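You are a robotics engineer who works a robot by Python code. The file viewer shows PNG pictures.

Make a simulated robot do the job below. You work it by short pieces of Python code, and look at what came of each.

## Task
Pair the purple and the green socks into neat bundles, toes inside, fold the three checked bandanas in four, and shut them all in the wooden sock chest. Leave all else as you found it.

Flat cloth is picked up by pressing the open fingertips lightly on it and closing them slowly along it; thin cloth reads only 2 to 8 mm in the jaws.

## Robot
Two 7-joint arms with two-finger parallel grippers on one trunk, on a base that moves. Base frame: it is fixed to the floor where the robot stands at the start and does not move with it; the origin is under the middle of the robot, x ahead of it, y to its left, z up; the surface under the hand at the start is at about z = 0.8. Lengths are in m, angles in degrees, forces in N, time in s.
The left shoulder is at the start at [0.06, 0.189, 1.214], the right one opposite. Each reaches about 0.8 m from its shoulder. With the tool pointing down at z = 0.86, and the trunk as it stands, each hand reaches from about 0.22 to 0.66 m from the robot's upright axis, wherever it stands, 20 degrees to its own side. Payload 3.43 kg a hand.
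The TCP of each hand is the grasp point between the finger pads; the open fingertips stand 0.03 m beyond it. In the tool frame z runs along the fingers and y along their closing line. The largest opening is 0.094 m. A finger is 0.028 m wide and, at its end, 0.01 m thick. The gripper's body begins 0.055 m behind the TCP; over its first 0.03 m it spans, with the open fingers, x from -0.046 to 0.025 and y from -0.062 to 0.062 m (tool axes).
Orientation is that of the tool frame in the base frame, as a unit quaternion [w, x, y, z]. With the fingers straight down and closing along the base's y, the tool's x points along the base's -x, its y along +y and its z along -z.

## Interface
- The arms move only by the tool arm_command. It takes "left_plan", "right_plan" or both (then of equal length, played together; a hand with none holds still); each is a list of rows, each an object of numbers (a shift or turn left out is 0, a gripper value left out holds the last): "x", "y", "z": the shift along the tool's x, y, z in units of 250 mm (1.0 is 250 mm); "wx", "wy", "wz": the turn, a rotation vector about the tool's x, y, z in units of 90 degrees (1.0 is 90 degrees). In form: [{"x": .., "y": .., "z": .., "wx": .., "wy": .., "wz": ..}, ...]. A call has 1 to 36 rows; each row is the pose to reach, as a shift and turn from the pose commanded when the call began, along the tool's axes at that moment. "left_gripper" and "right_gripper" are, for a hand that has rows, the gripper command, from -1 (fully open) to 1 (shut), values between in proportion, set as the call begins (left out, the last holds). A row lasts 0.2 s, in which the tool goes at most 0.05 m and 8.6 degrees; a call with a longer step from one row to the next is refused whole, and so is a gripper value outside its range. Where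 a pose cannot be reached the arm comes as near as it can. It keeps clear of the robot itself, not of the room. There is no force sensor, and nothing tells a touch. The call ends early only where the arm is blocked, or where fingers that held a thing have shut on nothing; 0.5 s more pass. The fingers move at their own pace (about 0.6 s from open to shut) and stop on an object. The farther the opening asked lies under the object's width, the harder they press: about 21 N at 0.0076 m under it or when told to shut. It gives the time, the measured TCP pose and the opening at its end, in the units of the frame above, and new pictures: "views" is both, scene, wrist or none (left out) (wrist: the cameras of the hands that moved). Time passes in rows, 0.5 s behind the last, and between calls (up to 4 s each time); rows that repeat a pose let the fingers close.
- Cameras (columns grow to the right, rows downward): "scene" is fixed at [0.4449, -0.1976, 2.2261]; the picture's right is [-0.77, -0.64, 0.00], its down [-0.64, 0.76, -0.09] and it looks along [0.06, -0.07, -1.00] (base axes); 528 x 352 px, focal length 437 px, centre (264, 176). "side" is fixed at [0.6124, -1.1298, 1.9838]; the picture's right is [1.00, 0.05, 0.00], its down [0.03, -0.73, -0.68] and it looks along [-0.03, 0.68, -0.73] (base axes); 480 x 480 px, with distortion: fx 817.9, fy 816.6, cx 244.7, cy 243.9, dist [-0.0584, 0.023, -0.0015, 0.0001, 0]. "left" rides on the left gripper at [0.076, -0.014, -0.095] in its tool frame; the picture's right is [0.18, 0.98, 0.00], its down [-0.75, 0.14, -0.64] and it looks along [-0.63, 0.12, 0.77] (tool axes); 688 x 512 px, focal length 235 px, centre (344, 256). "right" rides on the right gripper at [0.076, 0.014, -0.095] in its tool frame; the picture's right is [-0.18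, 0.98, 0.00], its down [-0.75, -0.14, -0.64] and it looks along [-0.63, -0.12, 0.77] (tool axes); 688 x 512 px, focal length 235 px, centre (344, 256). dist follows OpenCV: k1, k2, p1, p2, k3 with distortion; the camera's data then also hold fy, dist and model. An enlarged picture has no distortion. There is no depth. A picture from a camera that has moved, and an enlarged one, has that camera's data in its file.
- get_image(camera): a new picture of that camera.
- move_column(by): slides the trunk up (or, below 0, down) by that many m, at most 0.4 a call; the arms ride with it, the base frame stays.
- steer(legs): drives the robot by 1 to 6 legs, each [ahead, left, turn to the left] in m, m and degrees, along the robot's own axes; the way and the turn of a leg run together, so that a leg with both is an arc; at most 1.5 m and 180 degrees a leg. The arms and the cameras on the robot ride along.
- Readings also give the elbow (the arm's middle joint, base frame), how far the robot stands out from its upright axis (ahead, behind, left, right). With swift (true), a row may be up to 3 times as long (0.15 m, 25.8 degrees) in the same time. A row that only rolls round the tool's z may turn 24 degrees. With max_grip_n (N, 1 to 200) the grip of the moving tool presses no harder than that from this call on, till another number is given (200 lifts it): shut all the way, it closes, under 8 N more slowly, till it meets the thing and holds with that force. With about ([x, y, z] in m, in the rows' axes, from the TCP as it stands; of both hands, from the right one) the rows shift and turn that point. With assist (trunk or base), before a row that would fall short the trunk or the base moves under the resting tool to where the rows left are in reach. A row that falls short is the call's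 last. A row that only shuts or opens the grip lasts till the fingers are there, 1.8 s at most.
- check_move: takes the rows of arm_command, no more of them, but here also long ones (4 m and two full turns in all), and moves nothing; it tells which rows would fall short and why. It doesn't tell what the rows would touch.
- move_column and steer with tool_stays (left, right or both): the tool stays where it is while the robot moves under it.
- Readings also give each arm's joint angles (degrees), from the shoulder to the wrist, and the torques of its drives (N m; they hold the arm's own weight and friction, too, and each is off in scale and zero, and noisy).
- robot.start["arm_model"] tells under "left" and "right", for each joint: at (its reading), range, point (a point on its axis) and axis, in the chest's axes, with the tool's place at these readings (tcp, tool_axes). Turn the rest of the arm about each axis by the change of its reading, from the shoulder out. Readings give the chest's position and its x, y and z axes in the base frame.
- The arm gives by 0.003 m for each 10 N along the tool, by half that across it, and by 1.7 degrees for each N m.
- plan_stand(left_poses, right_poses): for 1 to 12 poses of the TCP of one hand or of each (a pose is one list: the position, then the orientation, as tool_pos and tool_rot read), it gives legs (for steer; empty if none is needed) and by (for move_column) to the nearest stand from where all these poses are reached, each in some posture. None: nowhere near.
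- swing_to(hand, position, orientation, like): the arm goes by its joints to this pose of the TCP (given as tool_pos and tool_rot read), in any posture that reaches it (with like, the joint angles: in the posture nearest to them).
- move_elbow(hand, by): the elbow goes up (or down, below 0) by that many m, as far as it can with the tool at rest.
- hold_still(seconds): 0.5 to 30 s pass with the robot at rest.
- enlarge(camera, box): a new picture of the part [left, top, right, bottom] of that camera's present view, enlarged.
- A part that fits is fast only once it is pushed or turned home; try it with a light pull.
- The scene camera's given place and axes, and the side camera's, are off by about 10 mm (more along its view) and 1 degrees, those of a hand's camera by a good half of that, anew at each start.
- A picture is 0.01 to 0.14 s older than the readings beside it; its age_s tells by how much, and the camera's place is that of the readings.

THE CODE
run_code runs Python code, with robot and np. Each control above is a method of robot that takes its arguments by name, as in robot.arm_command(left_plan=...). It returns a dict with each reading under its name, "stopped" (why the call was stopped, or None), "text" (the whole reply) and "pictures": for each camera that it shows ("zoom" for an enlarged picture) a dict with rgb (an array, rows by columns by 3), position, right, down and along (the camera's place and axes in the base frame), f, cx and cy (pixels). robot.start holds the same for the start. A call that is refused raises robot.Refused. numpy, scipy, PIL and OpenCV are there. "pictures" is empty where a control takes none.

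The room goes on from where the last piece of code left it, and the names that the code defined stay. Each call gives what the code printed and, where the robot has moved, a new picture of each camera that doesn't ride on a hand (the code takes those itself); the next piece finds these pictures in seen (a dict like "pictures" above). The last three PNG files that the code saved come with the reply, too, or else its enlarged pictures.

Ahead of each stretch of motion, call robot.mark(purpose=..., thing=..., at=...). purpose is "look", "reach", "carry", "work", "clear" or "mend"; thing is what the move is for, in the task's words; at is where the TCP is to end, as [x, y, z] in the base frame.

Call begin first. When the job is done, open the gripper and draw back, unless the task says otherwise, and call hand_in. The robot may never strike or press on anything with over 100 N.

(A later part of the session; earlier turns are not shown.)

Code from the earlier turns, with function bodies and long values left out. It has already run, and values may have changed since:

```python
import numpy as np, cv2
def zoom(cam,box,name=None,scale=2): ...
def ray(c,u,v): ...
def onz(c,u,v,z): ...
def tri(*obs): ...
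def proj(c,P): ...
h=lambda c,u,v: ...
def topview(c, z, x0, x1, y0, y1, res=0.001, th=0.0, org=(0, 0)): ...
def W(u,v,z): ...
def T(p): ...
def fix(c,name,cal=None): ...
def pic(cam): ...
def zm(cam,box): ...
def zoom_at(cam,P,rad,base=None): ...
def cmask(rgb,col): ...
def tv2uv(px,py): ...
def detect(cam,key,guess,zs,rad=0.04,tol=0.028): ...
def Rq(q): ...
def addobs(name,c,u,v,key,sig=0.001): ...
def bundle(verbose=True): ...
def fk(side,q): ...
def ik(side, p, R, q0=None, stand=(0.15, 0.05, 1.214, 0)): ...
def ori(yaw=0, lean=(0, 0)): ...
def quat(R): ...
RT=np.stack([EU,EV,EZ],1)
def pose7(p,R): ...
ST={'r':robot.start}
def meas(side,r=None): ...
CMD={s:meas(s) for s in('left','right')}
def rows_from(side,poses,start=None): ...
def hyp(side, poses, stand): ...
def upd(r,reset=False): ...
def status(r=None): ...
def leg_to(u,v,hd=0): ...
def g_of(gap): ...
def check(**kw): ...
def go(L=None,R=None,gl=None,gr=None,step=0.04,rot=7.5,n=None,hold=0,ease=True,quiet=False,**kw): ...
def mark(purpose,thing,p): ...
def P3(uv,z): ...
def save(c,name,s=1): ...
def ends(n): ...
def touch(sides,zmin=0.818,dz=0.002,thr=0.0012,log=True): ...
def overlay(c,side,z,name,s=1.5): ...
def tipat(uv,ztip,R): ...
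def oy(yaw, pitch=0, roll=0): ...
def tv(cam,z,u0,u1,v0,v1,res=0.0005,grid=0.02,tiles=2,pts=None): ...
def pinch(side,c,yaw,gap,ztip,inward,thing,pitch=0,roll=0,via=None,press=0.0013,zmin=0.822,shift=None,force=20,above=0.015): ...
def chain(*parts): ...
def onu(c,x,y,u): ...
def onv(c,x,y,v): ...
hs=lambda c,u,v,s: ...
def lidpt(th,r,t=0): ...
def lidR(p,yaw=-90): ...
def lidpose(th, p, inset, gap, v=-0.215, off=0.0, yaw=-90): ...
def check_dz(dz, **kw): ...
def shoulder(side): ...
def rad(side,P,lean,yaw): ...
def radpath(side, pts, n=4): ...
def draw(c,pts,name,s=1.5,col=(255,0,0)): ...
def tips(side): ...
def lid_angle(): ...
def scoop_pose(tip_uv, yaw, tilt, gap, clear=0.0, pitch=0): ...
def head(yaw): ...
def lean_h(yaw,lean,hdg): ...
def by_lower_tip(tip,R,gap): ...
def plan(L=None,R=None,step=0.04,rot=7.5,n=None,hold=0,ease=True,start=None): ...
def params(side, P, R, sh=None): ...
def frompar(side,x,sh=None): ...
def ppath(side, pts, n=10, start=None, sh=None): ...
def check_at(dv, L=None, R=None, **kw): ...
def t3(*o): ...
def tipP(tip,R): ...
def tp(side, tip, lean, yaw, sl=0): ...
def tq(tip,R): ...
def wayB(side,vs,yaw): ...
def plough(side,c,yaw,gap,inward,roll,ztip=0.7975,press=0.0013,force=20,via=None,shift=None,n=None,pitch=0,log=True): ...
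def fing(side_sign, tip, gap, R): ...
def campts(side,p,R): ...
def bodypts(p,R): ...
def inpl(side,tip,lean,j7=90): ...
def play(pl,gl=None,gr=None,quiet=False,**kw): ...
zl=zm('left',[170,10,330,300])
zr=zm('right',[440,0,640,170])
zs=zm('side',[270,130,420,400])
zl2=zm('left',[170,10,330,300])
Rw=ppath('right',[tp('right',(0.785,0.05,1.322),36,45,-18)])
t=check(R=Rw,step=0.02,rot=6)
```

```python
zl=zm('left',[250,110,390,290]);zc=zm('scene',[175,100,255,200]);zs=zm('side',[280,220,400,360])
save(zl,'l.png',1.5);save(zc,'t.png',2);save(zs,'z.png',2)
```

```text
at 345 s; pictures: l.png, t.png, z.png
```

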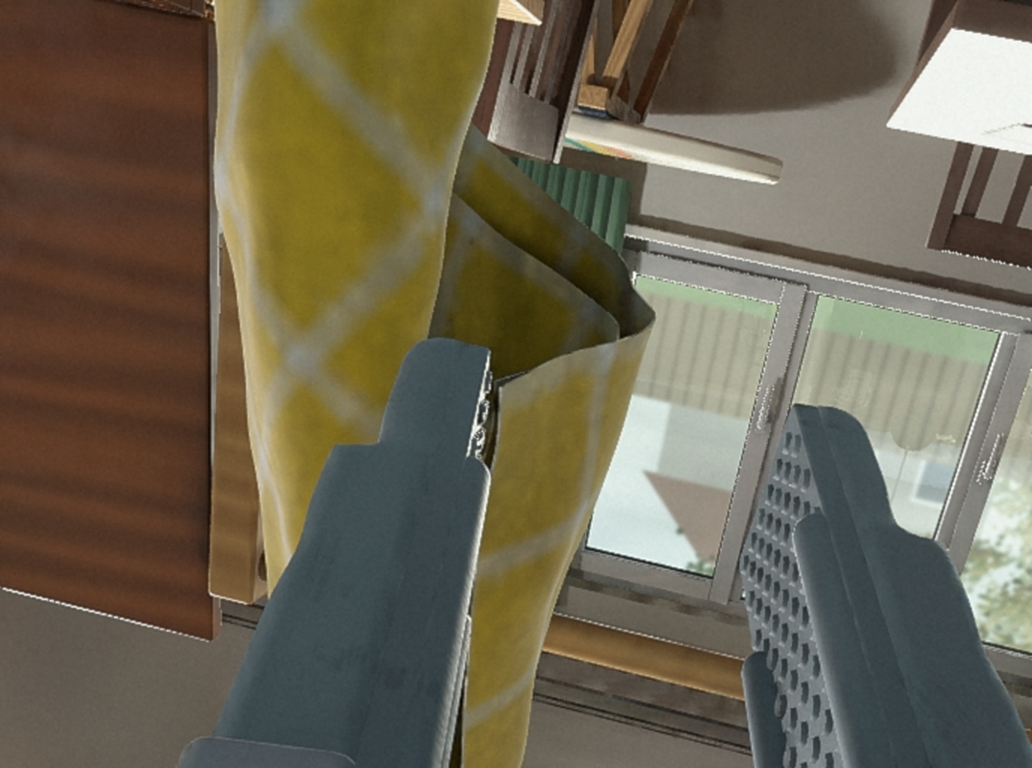

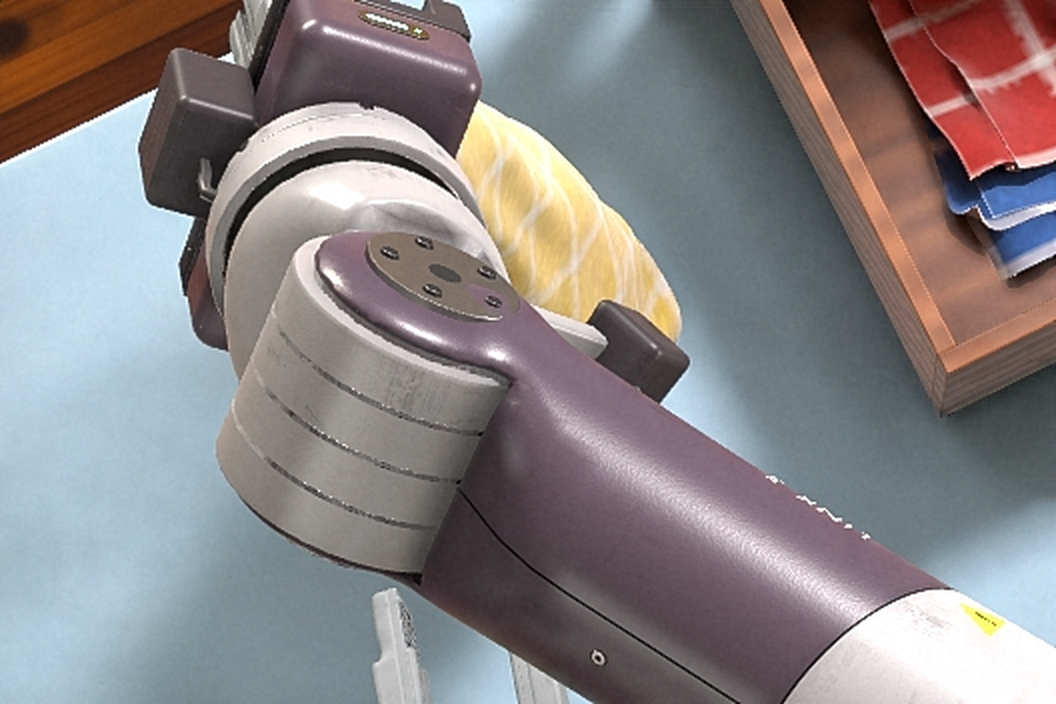

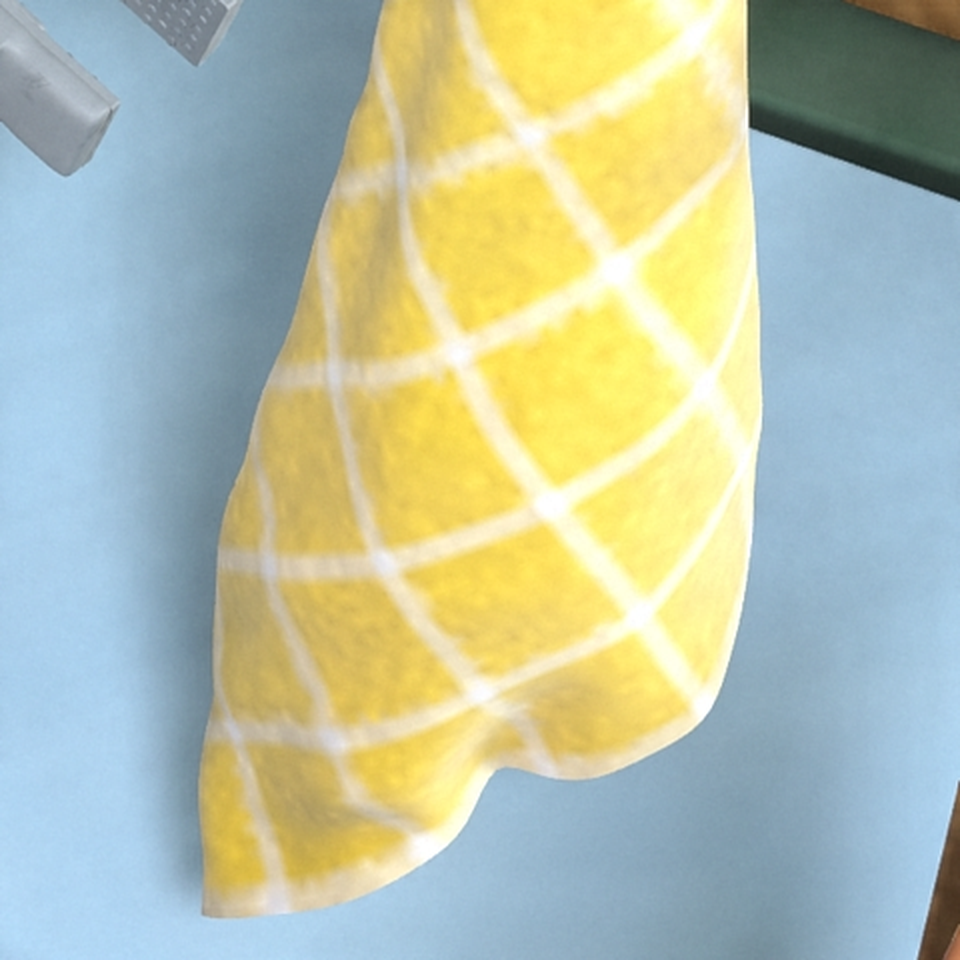

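```python
def rayT(c,x,y,s):
    o,d=ray(*hs(c,x,y,s));return T(o),RT.T@d
o,d0=rayT(zl,498,388,1.5);_,d1=rayT(zl,483,573,1.5);_,h1=rayT(zl,608,345,1.5);_,x11=rayT(zl,578,535,1.5);_,h2=rayT(zl,654,322,1.5)
print(o.round(3),d0.round(3),d1.round(3),h1.round(3))
for r in (0.20,0.21,0.22,0.23,0.24,0.25):
    A=o+r*d0
    def nxt(P,dd,L=0.044):
        b=(P-o)@dd;disc=L*L-(np.linalg.norm(P-o)**2-b*b)
        return [(o+(b+s_*np.sqrt(max(disc,0)))*dd).round(4) for s_ in(-1,1)]
    print(r,A.round(4),'up',nxt(A,d1),'hem',nxt(A,h1)[1])
save(zm('left',[295,170,355,250]),'l.png',1.5)
```

```text
[0.515 0.121 0.968] [ 0.951 -0.254  0.177] [ 0.908 -0.231  0.35 ] [ 0.98 -0.16  0.12]
0.2 [0.7049 0.0708 1.0039] up [array([0.67  , 0.0819, 1.0283]), array([0.7166, 0.07  , 1.0463])] hem [0.7463 0.0837 0.9968]
0.21 [0.7144 0.0682 1.0056] up [array([0.6814, 0.079 , 1.0326]), array([0.7231, 0.0683, 1.0488])] hem [0.7554 0.0822 0.9979]
0.22 [0.7239 0.0657 1.0074] up [array([0.6932, 0.076 , 1.0372]), array([0.7292, 0.0668, 1.0511])] hem [0.7644 0.0807 0.999 ]
0.23 [0.7334 0.0632 1.0092] up [array([0.7058, 0.0728, 1.0421]), array([0.7344, 0.0654, 1.0531])] hem [0.7733 0.0792 1.0001]
0.24 [0.7429 0.0606 1.011 ] up [array([0.72  , 0.0691, 1.0475]), array([0.7381, 0.0645, 1.0545])] hem [0.7822 0.0778 1.0012]
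0.25 [0.7524 0.0581 1.0127] up [array([0.738 , 0.0645, 1.0545]), array([0.738 , 0.0645, 1.0545])] hem [0.7911 0.0764 1.0022]
at 345 s; pictures: l.png
```

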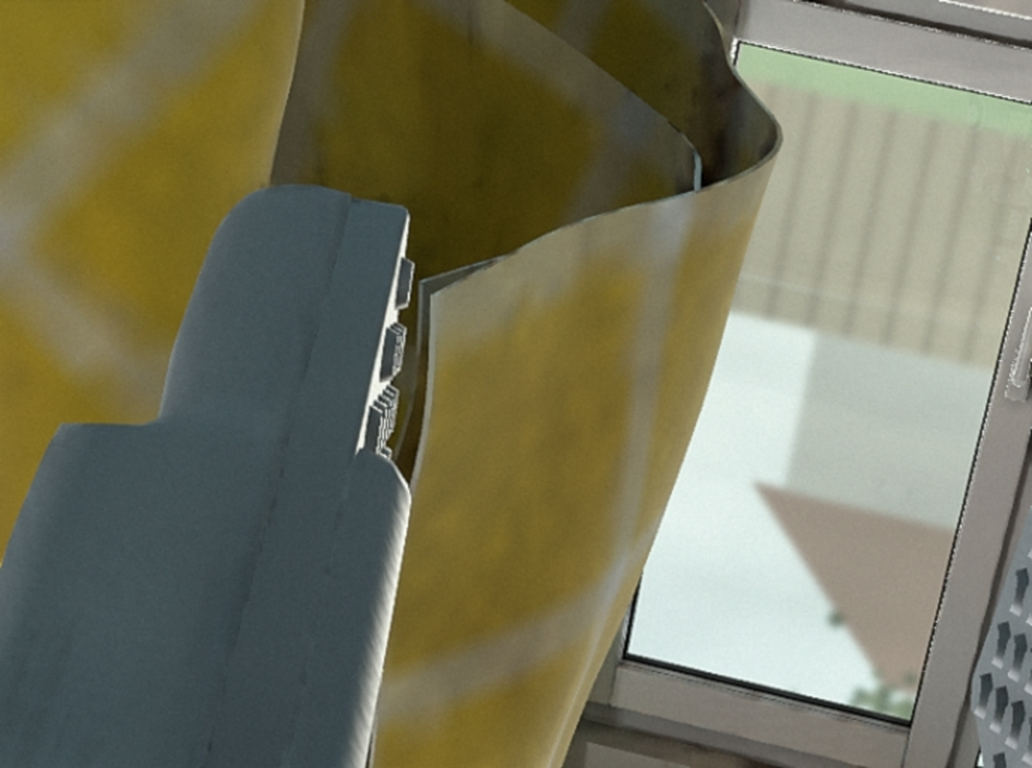

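```python
zlA=zm('left',[295,170,355,250])
def hdpose(tip,hd,lean): return tq(tip,lean_h(0,lean,hd))
Lw=ppath('left',[hdpose((0.688,0.061,1.024),8,80)])
t=check(L=Lw,step=0.02,rot=6)
if 'short' not in t:
    mark('reach','yellow bandana',Lw[-1][0])
    go(L=Lw,step=0.02,rot=6,gl=0.032)
    zl=zm('left',[260,120,420,280]);save(zl,'l.png',1.5);save(pic('left'),'r.png',1.4);save(zm('scene',[175,120,255,200]),'t.png',2)
```

```text
5 rows: every row is in reach
left pos [0.6587 0.0585 1.0288] err mm [-0.1  1.6 -0.4] deg [-0.   0.2 -0.1] gap 0.0319 q [-37.3, 15.2, 89.3, 64.9, 47.2, -72.7, -7.9]
right pos [0.7652 0.0491 1.3462] err mm [-0.5 -1.8  1.3] deg [0.1 0.  0.1] gap 0.0021 q [-31.5, 42.4, -26.6, 82.0, -27.7, 50.4, -2.1]
t 346.6 stand [0.1818 0.004 ] 0.0 chest z 1.2449 stopped None
at 347 s; pictures: scene, side, l.png, r.png, t.png
```

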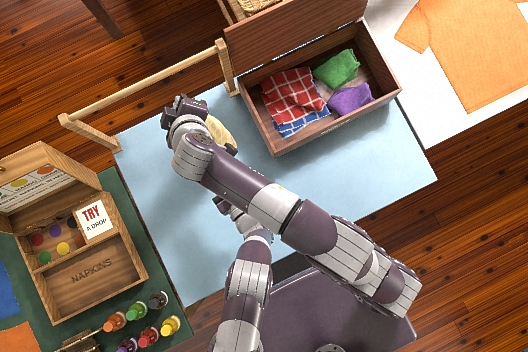

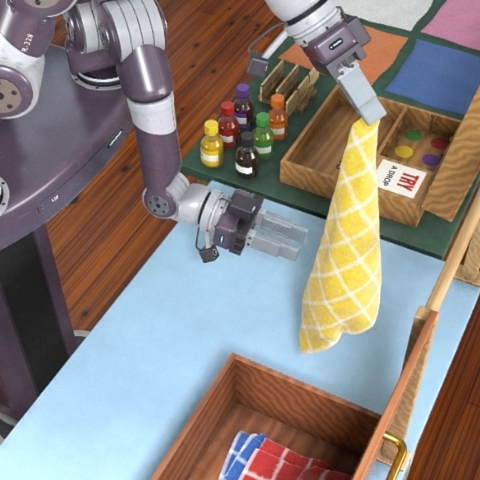

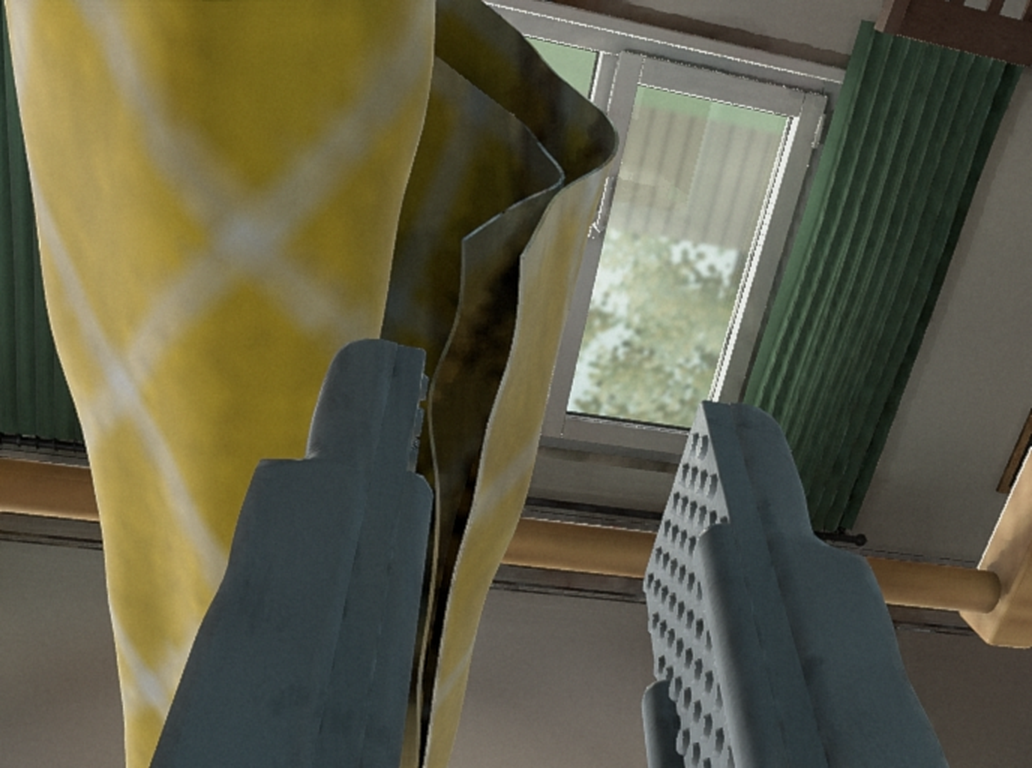

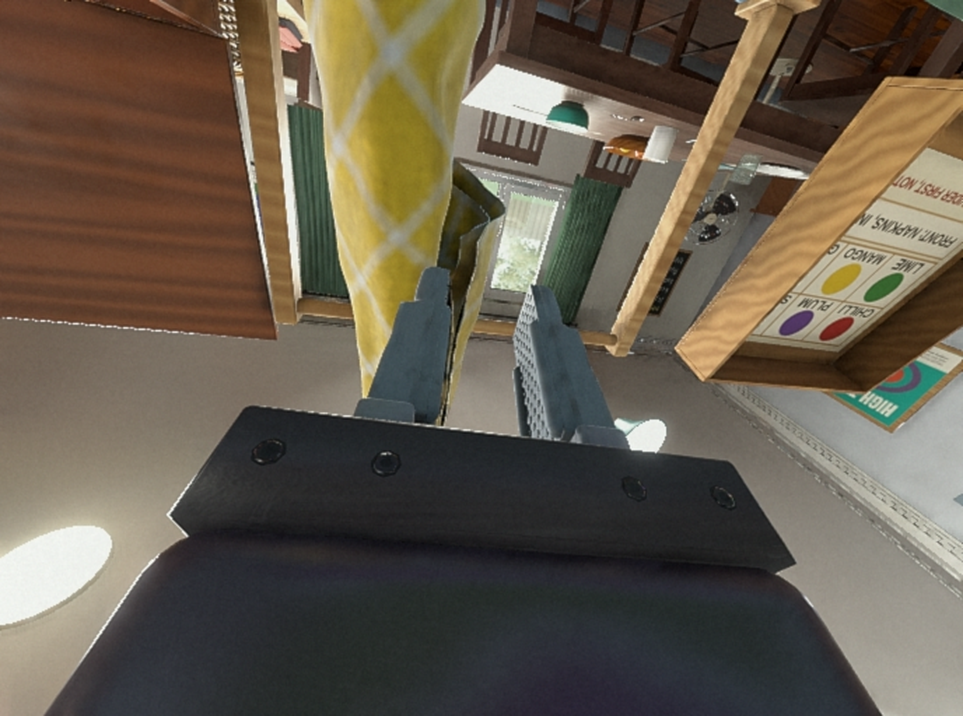

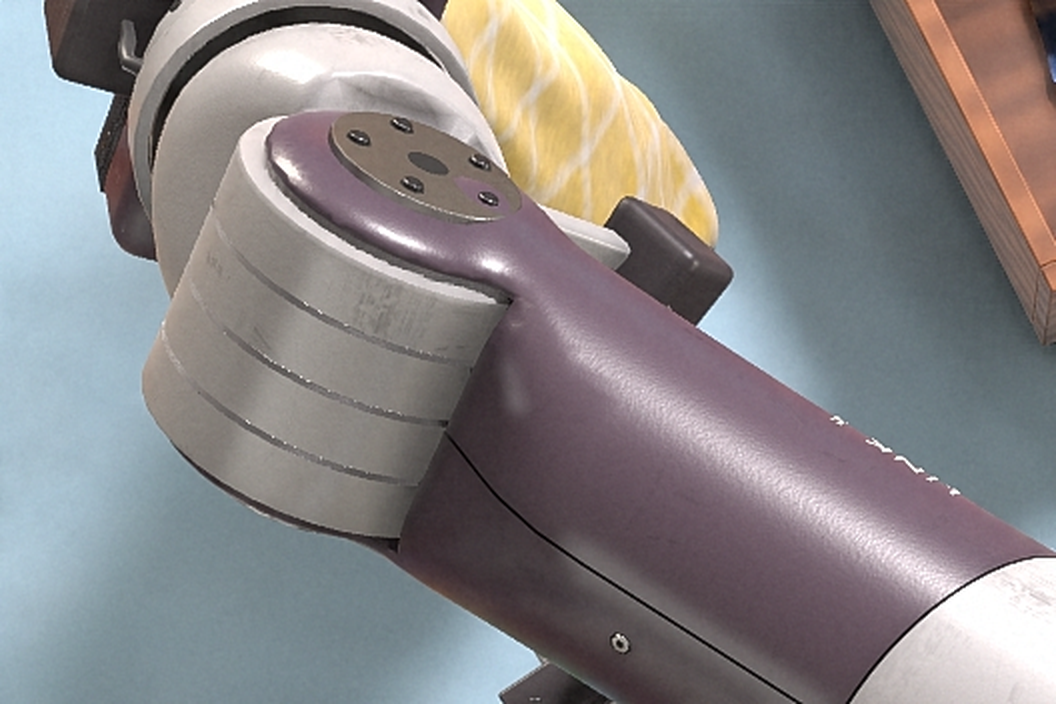

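```python
A,e=t3(hs(zlA,432,294,1.5),hs(zl,522,257,1.5));B,e2=t3(hs(zlA,421,281,1.5),hs(zl,464,240,1.5))
H1,e3=t3(hs(zlA,680,197,1.5),hs(zl,575,187,1.5));E1,e4=t3(hs(zlA,378,710,1.5),hs(zl,468,518,1.5));Lb,e5=t3(hs(zlA,779,140,1.5),hs(zl,618,145,1.5))
p,R=meas('left')
for nm,P,ee in(('A',A,e),('B',B,e2),('hem1',H1,e3),('edge1',E1,e4),('lobe',Lb,e5)): print(nm,P,ee,'tool',(R.T@(P-p)).round(4))
# roll's silhouette near that height
o,dd=rayT(zl,383,335,1.5)
for r in(0.17,0.19,0.21): print('roll edge',(R.T@(o+r*dd-p)).round(4))
```

```text
A [0.7295 0.0647 1.008 ] [0.1 0.1] tool [ 0.0079 -0.0036  0.0736]
B [0.7484 0.0583 1.0105] [0. 0.] tool [ 0.0023 -0.0126  0.0907]
hem1 [0.7708 0.0801 1.001 ] [1.7 1.7] tool [0.0072 0.0059 0.1172]
edge1 [0.7334 0.064  1.053 ] [0.2 0.2] tool [-0.037  -0.0049  0.0693]
lobe [0.7799 0.0887 0.9937] [1.7 1.7] tool [0.0126 0.0132 0.1285]
roll edge [-0.0011 -0.0221  0.0587]
roll edge [-0.0099 -0.0231  0.0766]
roll edge [-0.0187 -0.0242  0.0946]
at 347 s; pictures: none, as the robot has not moved
```

```python
p,R=CMD['left']
w=[(p+R@[-0.004,0.0055,0.025],R),(p+R@[-0.004,0.0055,0.061],R)]
mark('reach','yellow bandana',w[-1][0])
go(L=w,step=0.018,gl=0.028)
save(zm('left',[280,130,410,260]),'t.png',1.4)
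```

```text
left pos [0.7176 0.073  1.0225] err mm [-0.5  2.2 -0.1] deg [-0.   0.2 -0.3] gap 0.0278 q [-28.6, 24.5, 81.9, 58.4, 39.4, -68.1, -9.7]
right pos [0.7649 0.0494 1.3464] err mm [-0.7 -1.5  1.5] deg [0.1 0.  0.1] gap 0.0021 q [-31.5, 42.3, -26.6, 82.1, -27.8, 50.4, -2.0]
t 347.8 stand [0.1818 0.004 ] 0.0 chest z 1.2449 stopped None
at 348 s; pictures: scene, side, t.png
```

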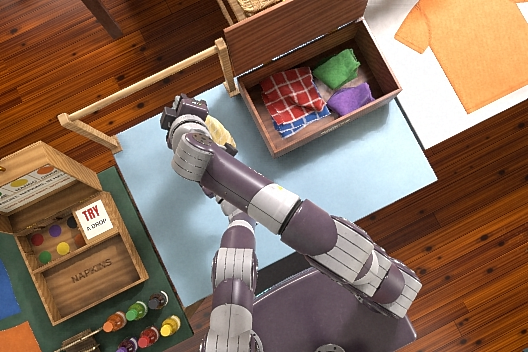

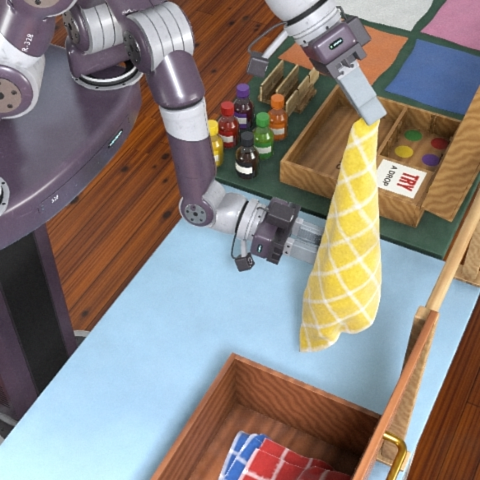

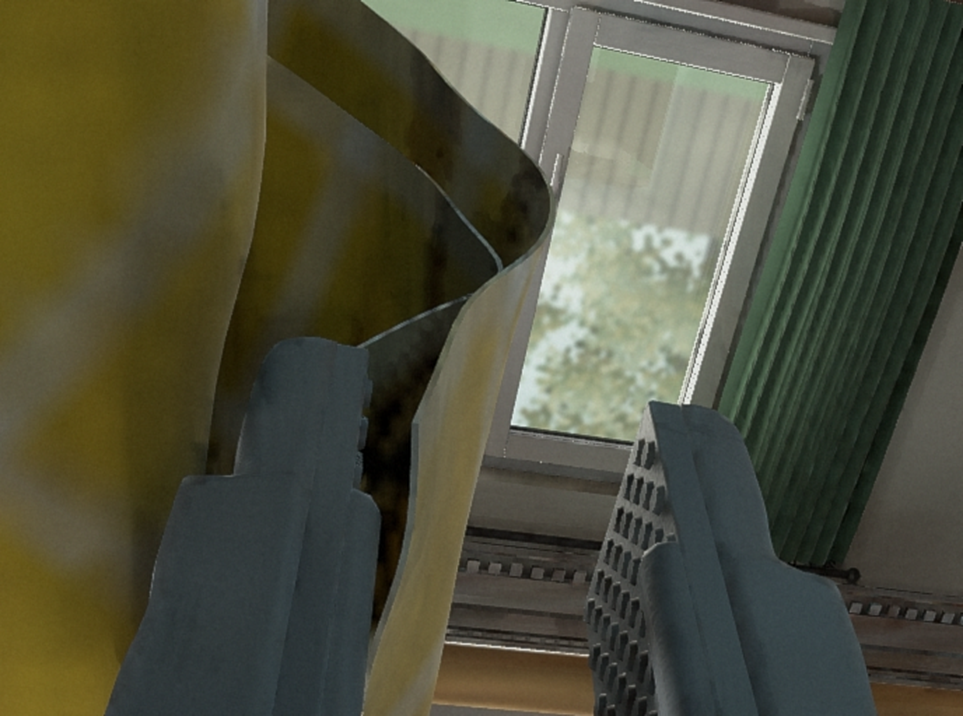

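```python
go(L=[CMD['left']],n=1,gl=0,max_grip_n=25)
save(zm('left',[280,130,410,260]),'t.png',1.4)
tl=CMD['left'][0]+0.03*CMD['left'][1][:,2];tr=CMD['right'][0]+0.03*CMD['right'][1][:,2];print(tl,tr,np.linalg.norm(tl-tr))
print(params('left',*CMD['left']).round(2),params('right',*CMD['right']).round(2))
```

```text
left pos [0.7178 0.0734 1.022 ] err mm [-0.4  2.6 -0.6] deg [-0.   0.2 -0.3] gap 0.0018 q [-28.5, 24.5, 81.9, 58.6, 39.2, -68.0, -9.6]
right pos [0.7652 0.0493 1.3463] err mm [-0.5 -1.6  1.4] deg [0.1 0.  0.1] gap 0.0021 q [-31.5, 42.3, -26.6, 82.1, -27.7, 50.4, -2.1]
t 349.6 stand [0.1818 0.004 ] 0.0 chest z 1.2449 stopped None
[0.7474 0.0749 1.0173] [0.785 0.05  1.322] 0.3079720198193097
[ 0.72  0.07  1.02 73.74 31.03  8.  ] [  0.77   0.05   1.34  35.99 -18.01  45.  ]
at 350 s; pictures: scene, side, t.png
```

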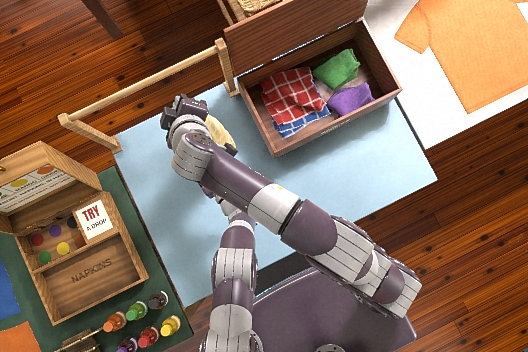

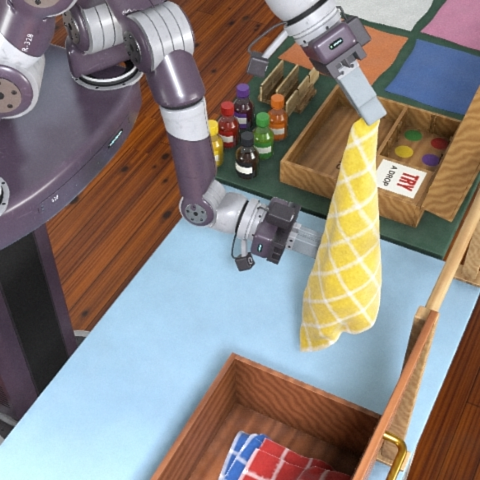

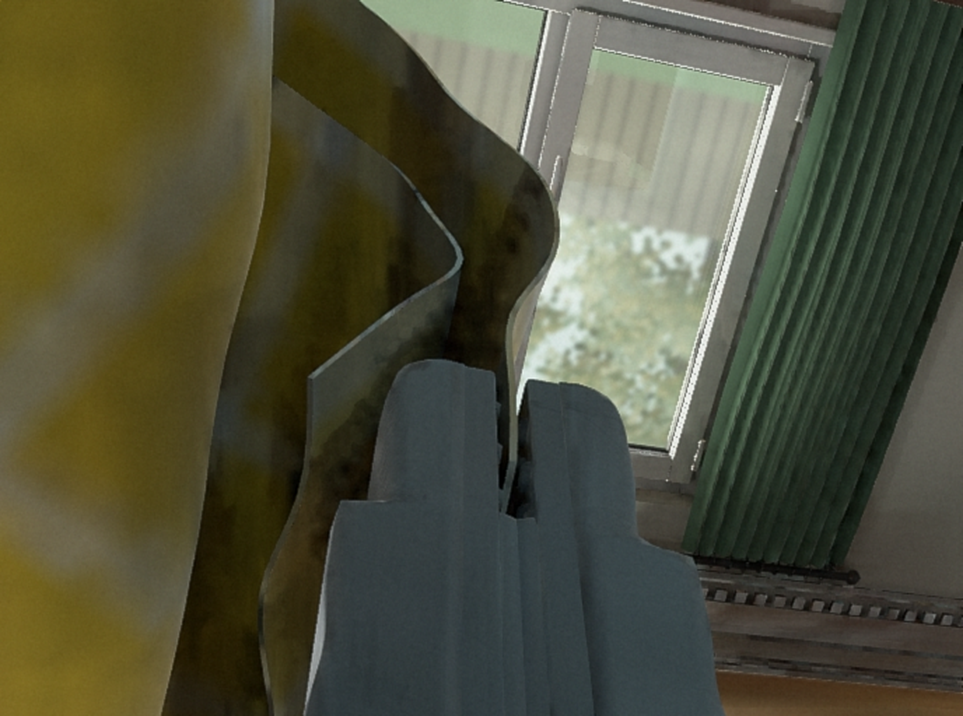

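```python
Lw=ppath('left',[tp('left',(0.72,0.16,1.09),56,-32,6),tp('left',(0.63,0.235,1.16),33,-70,0),tp('left',(0.535,0.277,1.165),19,-90)])
Rw=ppath('right',[tp('right',(0.74,0.015,1.305),36,68,-4),tp('right',(0.635,-0.02,1.24),30,88,14),tp('right',(0.535,-0.025,1.165),24,100,28)])
t=check(L=Lw,R=Rw,step=0.028)
for s,w_ in(('left',Lw),('right',Rw)):
    q=np.array(ST['r'][s+'_joint angles'])
    for p,R in w_[4::5]:
        q,e=ik(s,p,R,q,stand=(0.182,0.004,1.245,0));print(s,q.round(0),round(e,4))
print([round(float(np.linalg.norm((a[0]+0.03*a[1][:,2])-(b[0]+0.03*b[1][:,2]))),3) for a,b in zip(Lw[::3],Rw[::3])])
if 'short' not in t:
    mark('work','yellow bandana',Rw[-1][0])
    go(L=Lw,R=Rw,step=0.028)
    save(pic('side'),'z.png',2);save(pic('right'),'r.png',1.4);save(pic('left'),'l.png',1.4)
```

```text
19 rows: every row is in reach
left [-18.   4.  80.  76.  26. -50. -24.] 0.0
left [ -8.  -9.  71.  90.  15. -30. -42.] 0.0
left [ -1. -13.  55. 103.  12. -10. -63.] 0.0
left [  6. -16.  40. 112.   2.  11. -78.] 0.0
left [ 10. -16.  32. 119.   1.  19. -91.] 0.0
left [  16.  -16.   24.  126.    0.   27. -106.] 0.0
right [-28.  36. -24.  88. -20.  45. -19.] 0.0
right [-24.  26. -16.  97.  -8.  38. -39.] 0.0
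right [-19.  14.  -5. 106.  11.  33. -67.] 0.0
right [ -13.    3.    6.  114.   34.   33. -100.] 0.0
right [  -9.   -3.   15.  119.   49.   36. -123.] 0.0
right [  -5.   -6.   24.  124.   59.   41. -142.] 0.0
[0.302, 0.284, 0.269, 0.26, 0.253, 0.252, 0.262, 0.273, 0.283, 0.295]
left pos [0.5241 0.2756 1.1929] err mm [-1.4  1.2 -0.5] deg [-0.3  0.2  0.1] gap 0.0018 q [16.5, -4.3, 1.2, 139.7, 1.2, 24.6, -107.1]
right pos [ 0.5306 -0.0426  1.1902] err mm [ 0.3 -0.2  1.2] deg [ 0.4 -0.  -0.1] gap 0.0021 q [-4.5, 13.4, -13.3, 144.6, 62.8, 40.0, -147.2]
t 355.2 stand [0.1818 0.004 ] 0.0 chest z 1.2414 stopped None
at 357 s; pictures: scene, side, z.png, r.png, l.png
```

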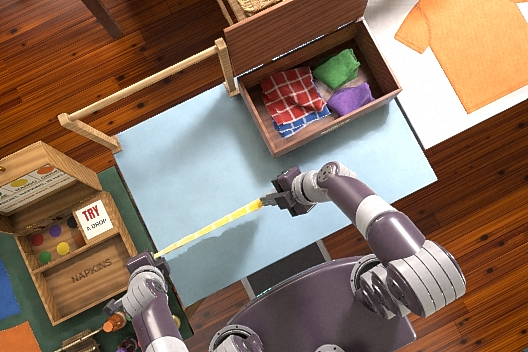

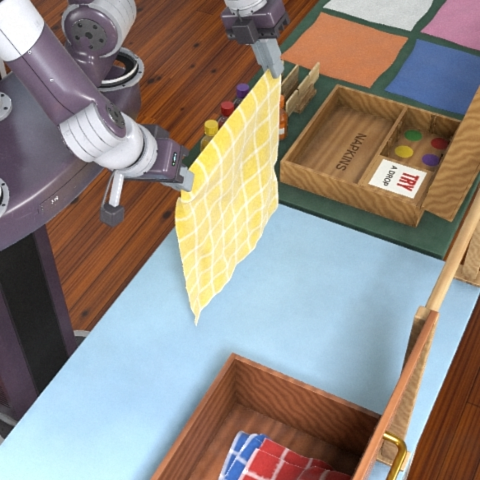

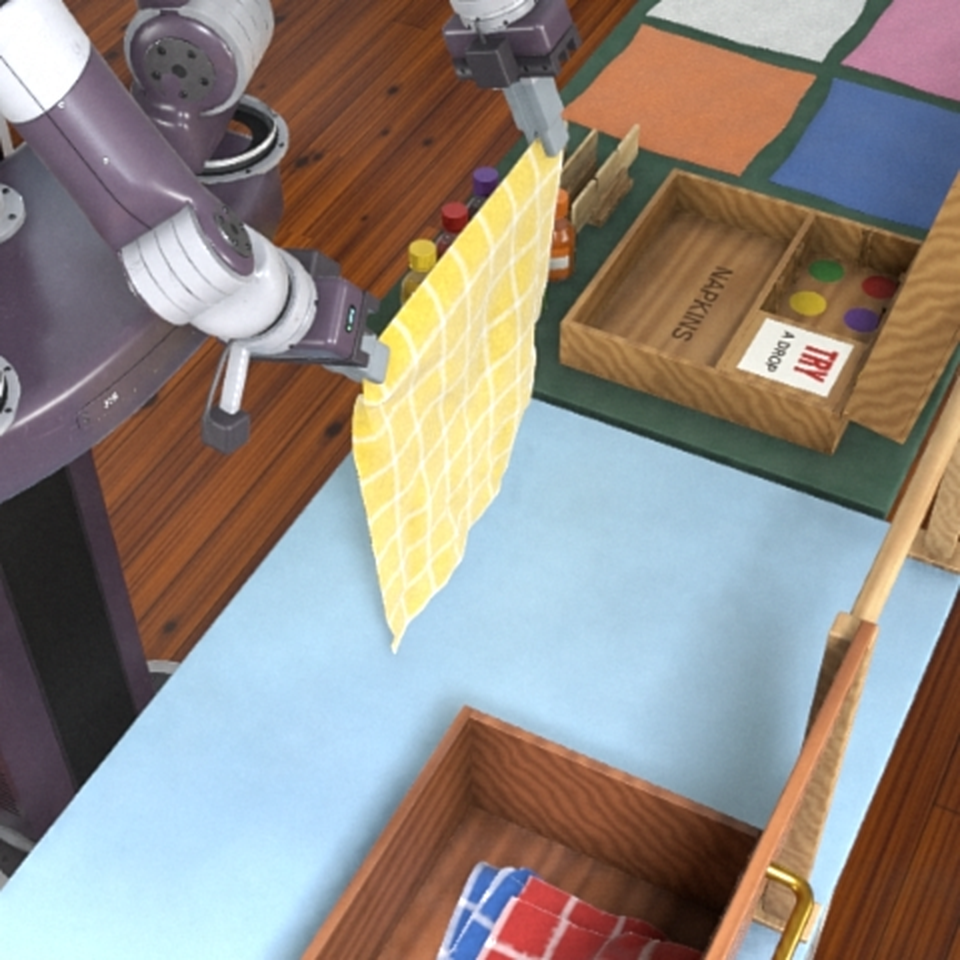

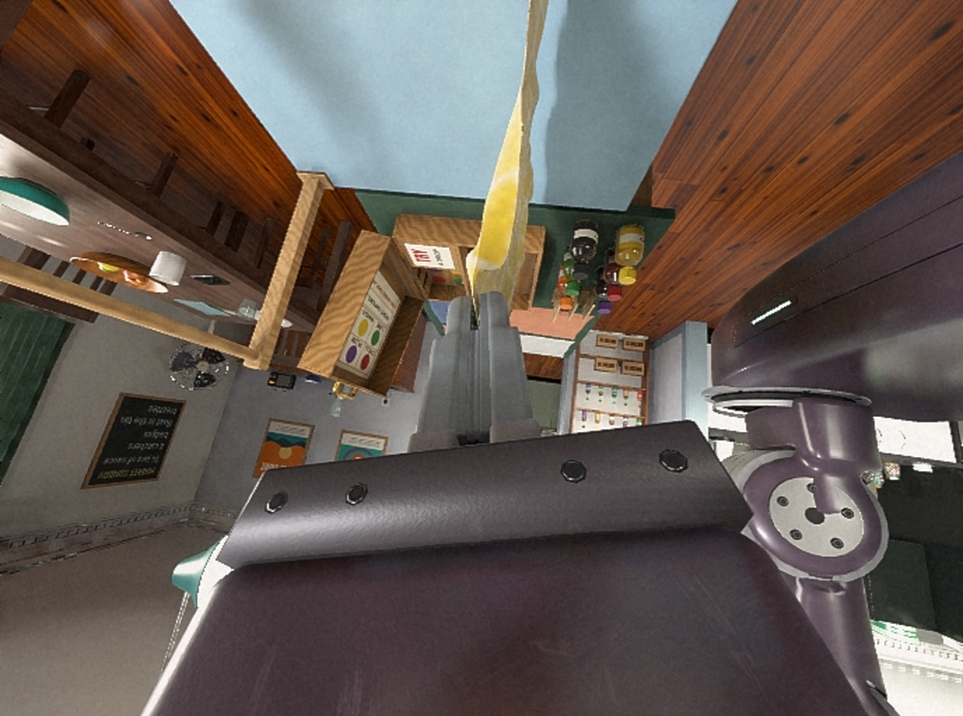

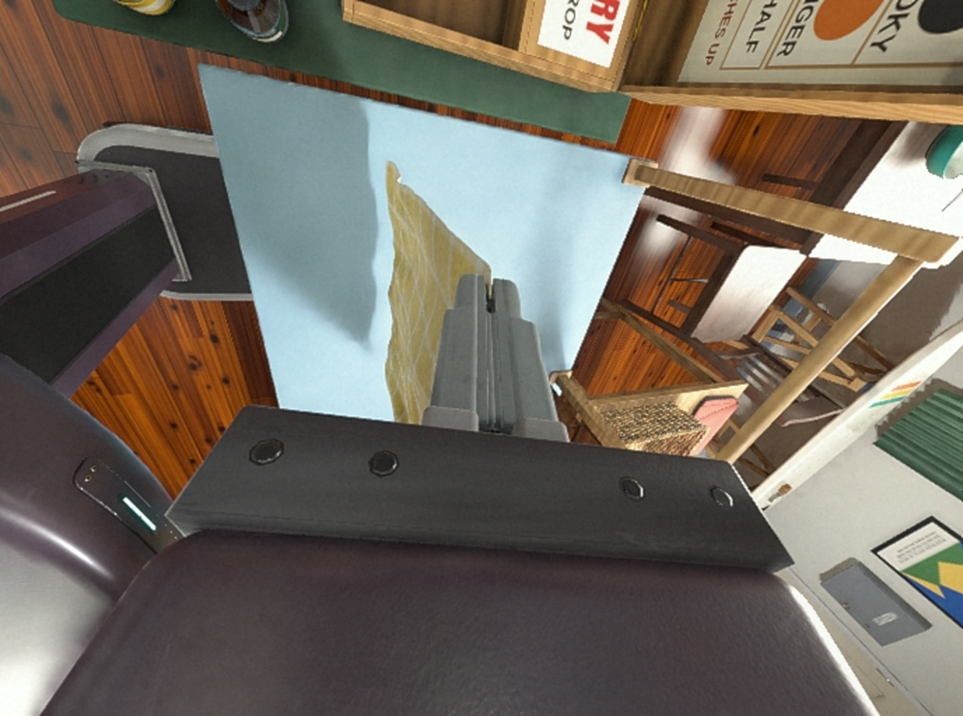

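```python
zs=zm('side',[150,150,310,340]);save(zs,'z.png',2)
zl=zm('left',[240,90,380,320]);save(zl,'l.png',1.5)
save(zm('right',[300,0,440,240]),'r.png',1.5)
cs=pic('side')
for v in(-0.05,-0.06,-0.07):
    o,dd=rayT(cs,395,653,2);print((o+dd*(v-o[1])/dd[1]).round(3))
```

```text
[ 0.551 -0.05   0.858]
[ 0.557 -0.06   0.873]
[ 0.564 -0.07   0.889]
at 357 s; pictures: z.png, l.png, r.png
```

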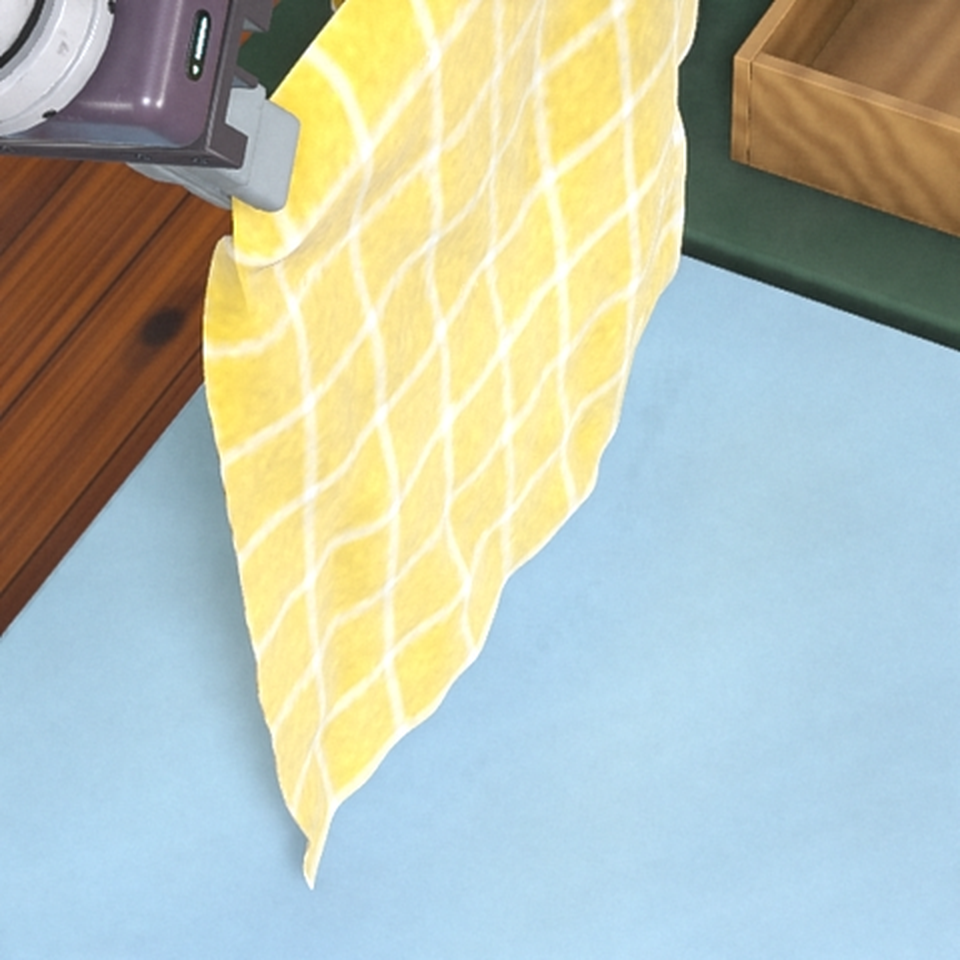

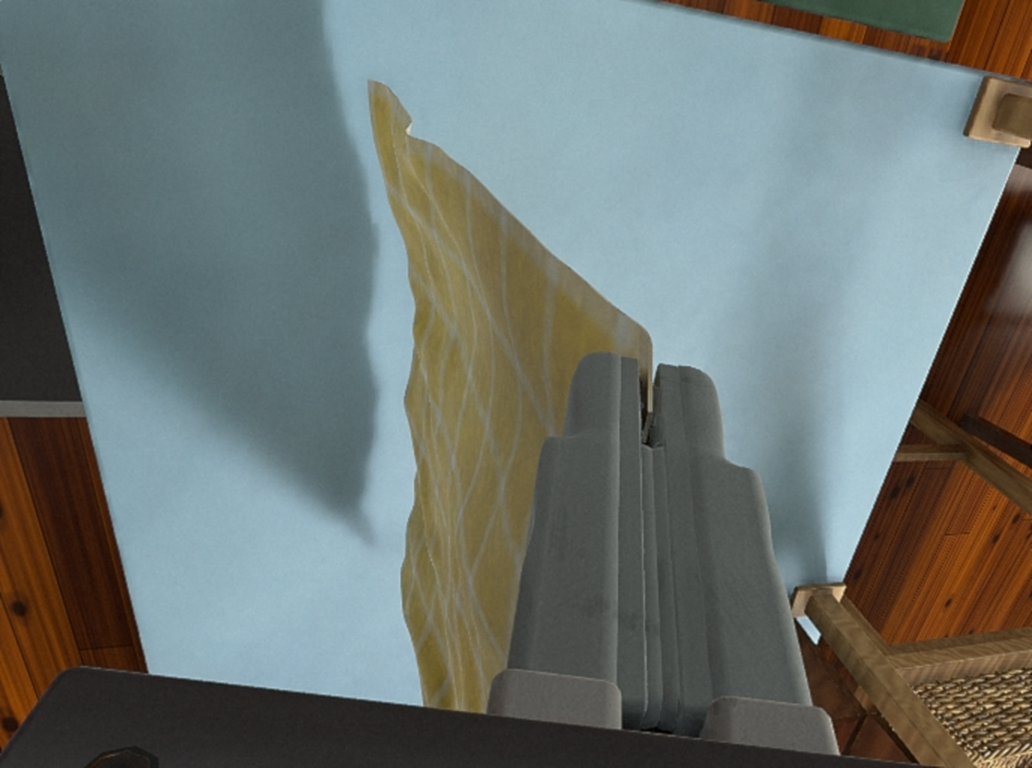

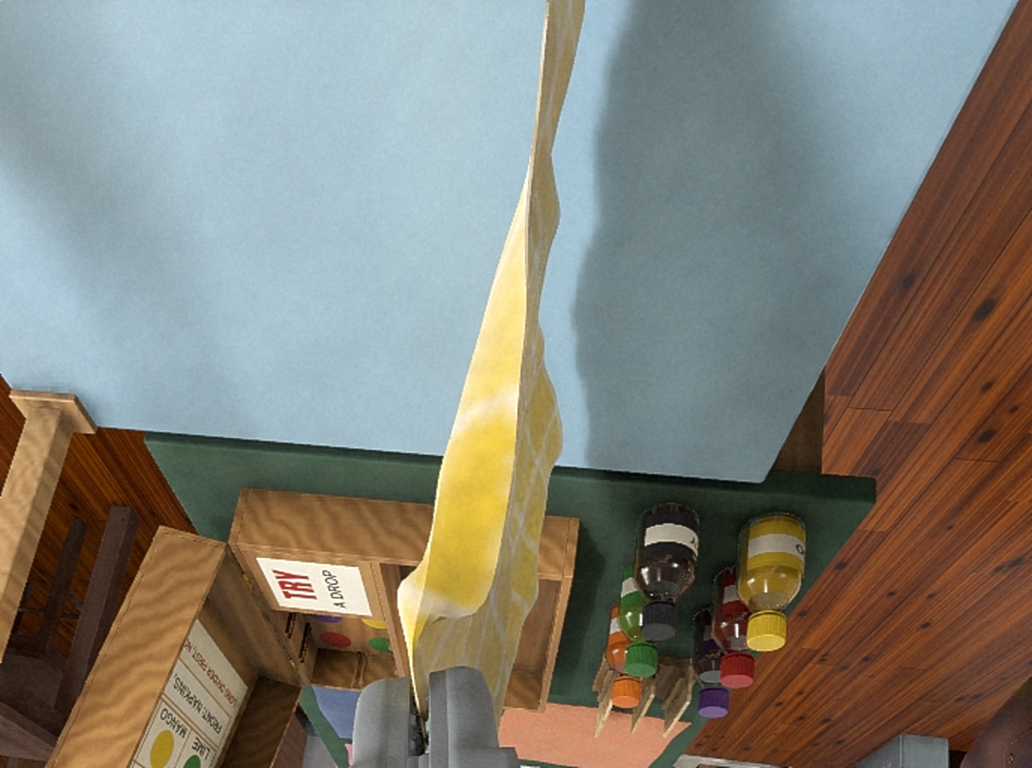

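```python
path=[(0.543,1.135,19,23,28),(0.578,1.112,18,21,27),(0.632,1.075,17,20,25),(0.695,1.022,16,18,20),(0.752,0.970,15,17,12)]
Lw=ppath('left',[tp('left',(u,0.279,z),l,-90) for u,z,l,l2,s in path])
Rw=ppath('right',[tp('right',(u,-0.024,z),l2,100,s) for u,z,l,l2,s in path])
t=check(L=Lw,R=Rw,step=0.022)
print(min(campts('right',*w)[:,2].min() for w in Rw))
if 'short' not in t:
    mark('work','yellow bandana',Rw[-1][0])
    go(L=Lw,R=Rw,step=0.022)
    save(pic('right'),'r.png',1.4);save(pic('left'),'l.png',1.4);save(tv('scene',0.80,0.48,0.82,-0.12,0.34,res=0.0005),'t.png')
```

```text
16 rows: every row is in reach
1.0451000011640508
left pos [0.7426 0.2793 0.9989] err mm [-1.7  1.6 -0.1] deg [-0.1 -0.  -0.3] gap 0.0018 q [9.9, 50.0, 5.7, 90.6, 1.0, 18.6, -100.8]
right pos [ 0.7444 -0.0325  0.9993] err mm [-1.  -0.1  1.3] deg [0.8 0.1 0. ] gap 0.0021 q [-11.3, 60.7, -10.6, 95.3, 38.6, 23.0, -123.2]
t 361.0 stand [0.1818 0.004 ] 0.0 chest z 1.2416 stopped None
at 361 s; pictures: scene, side, r.png, l.png, t.png
```

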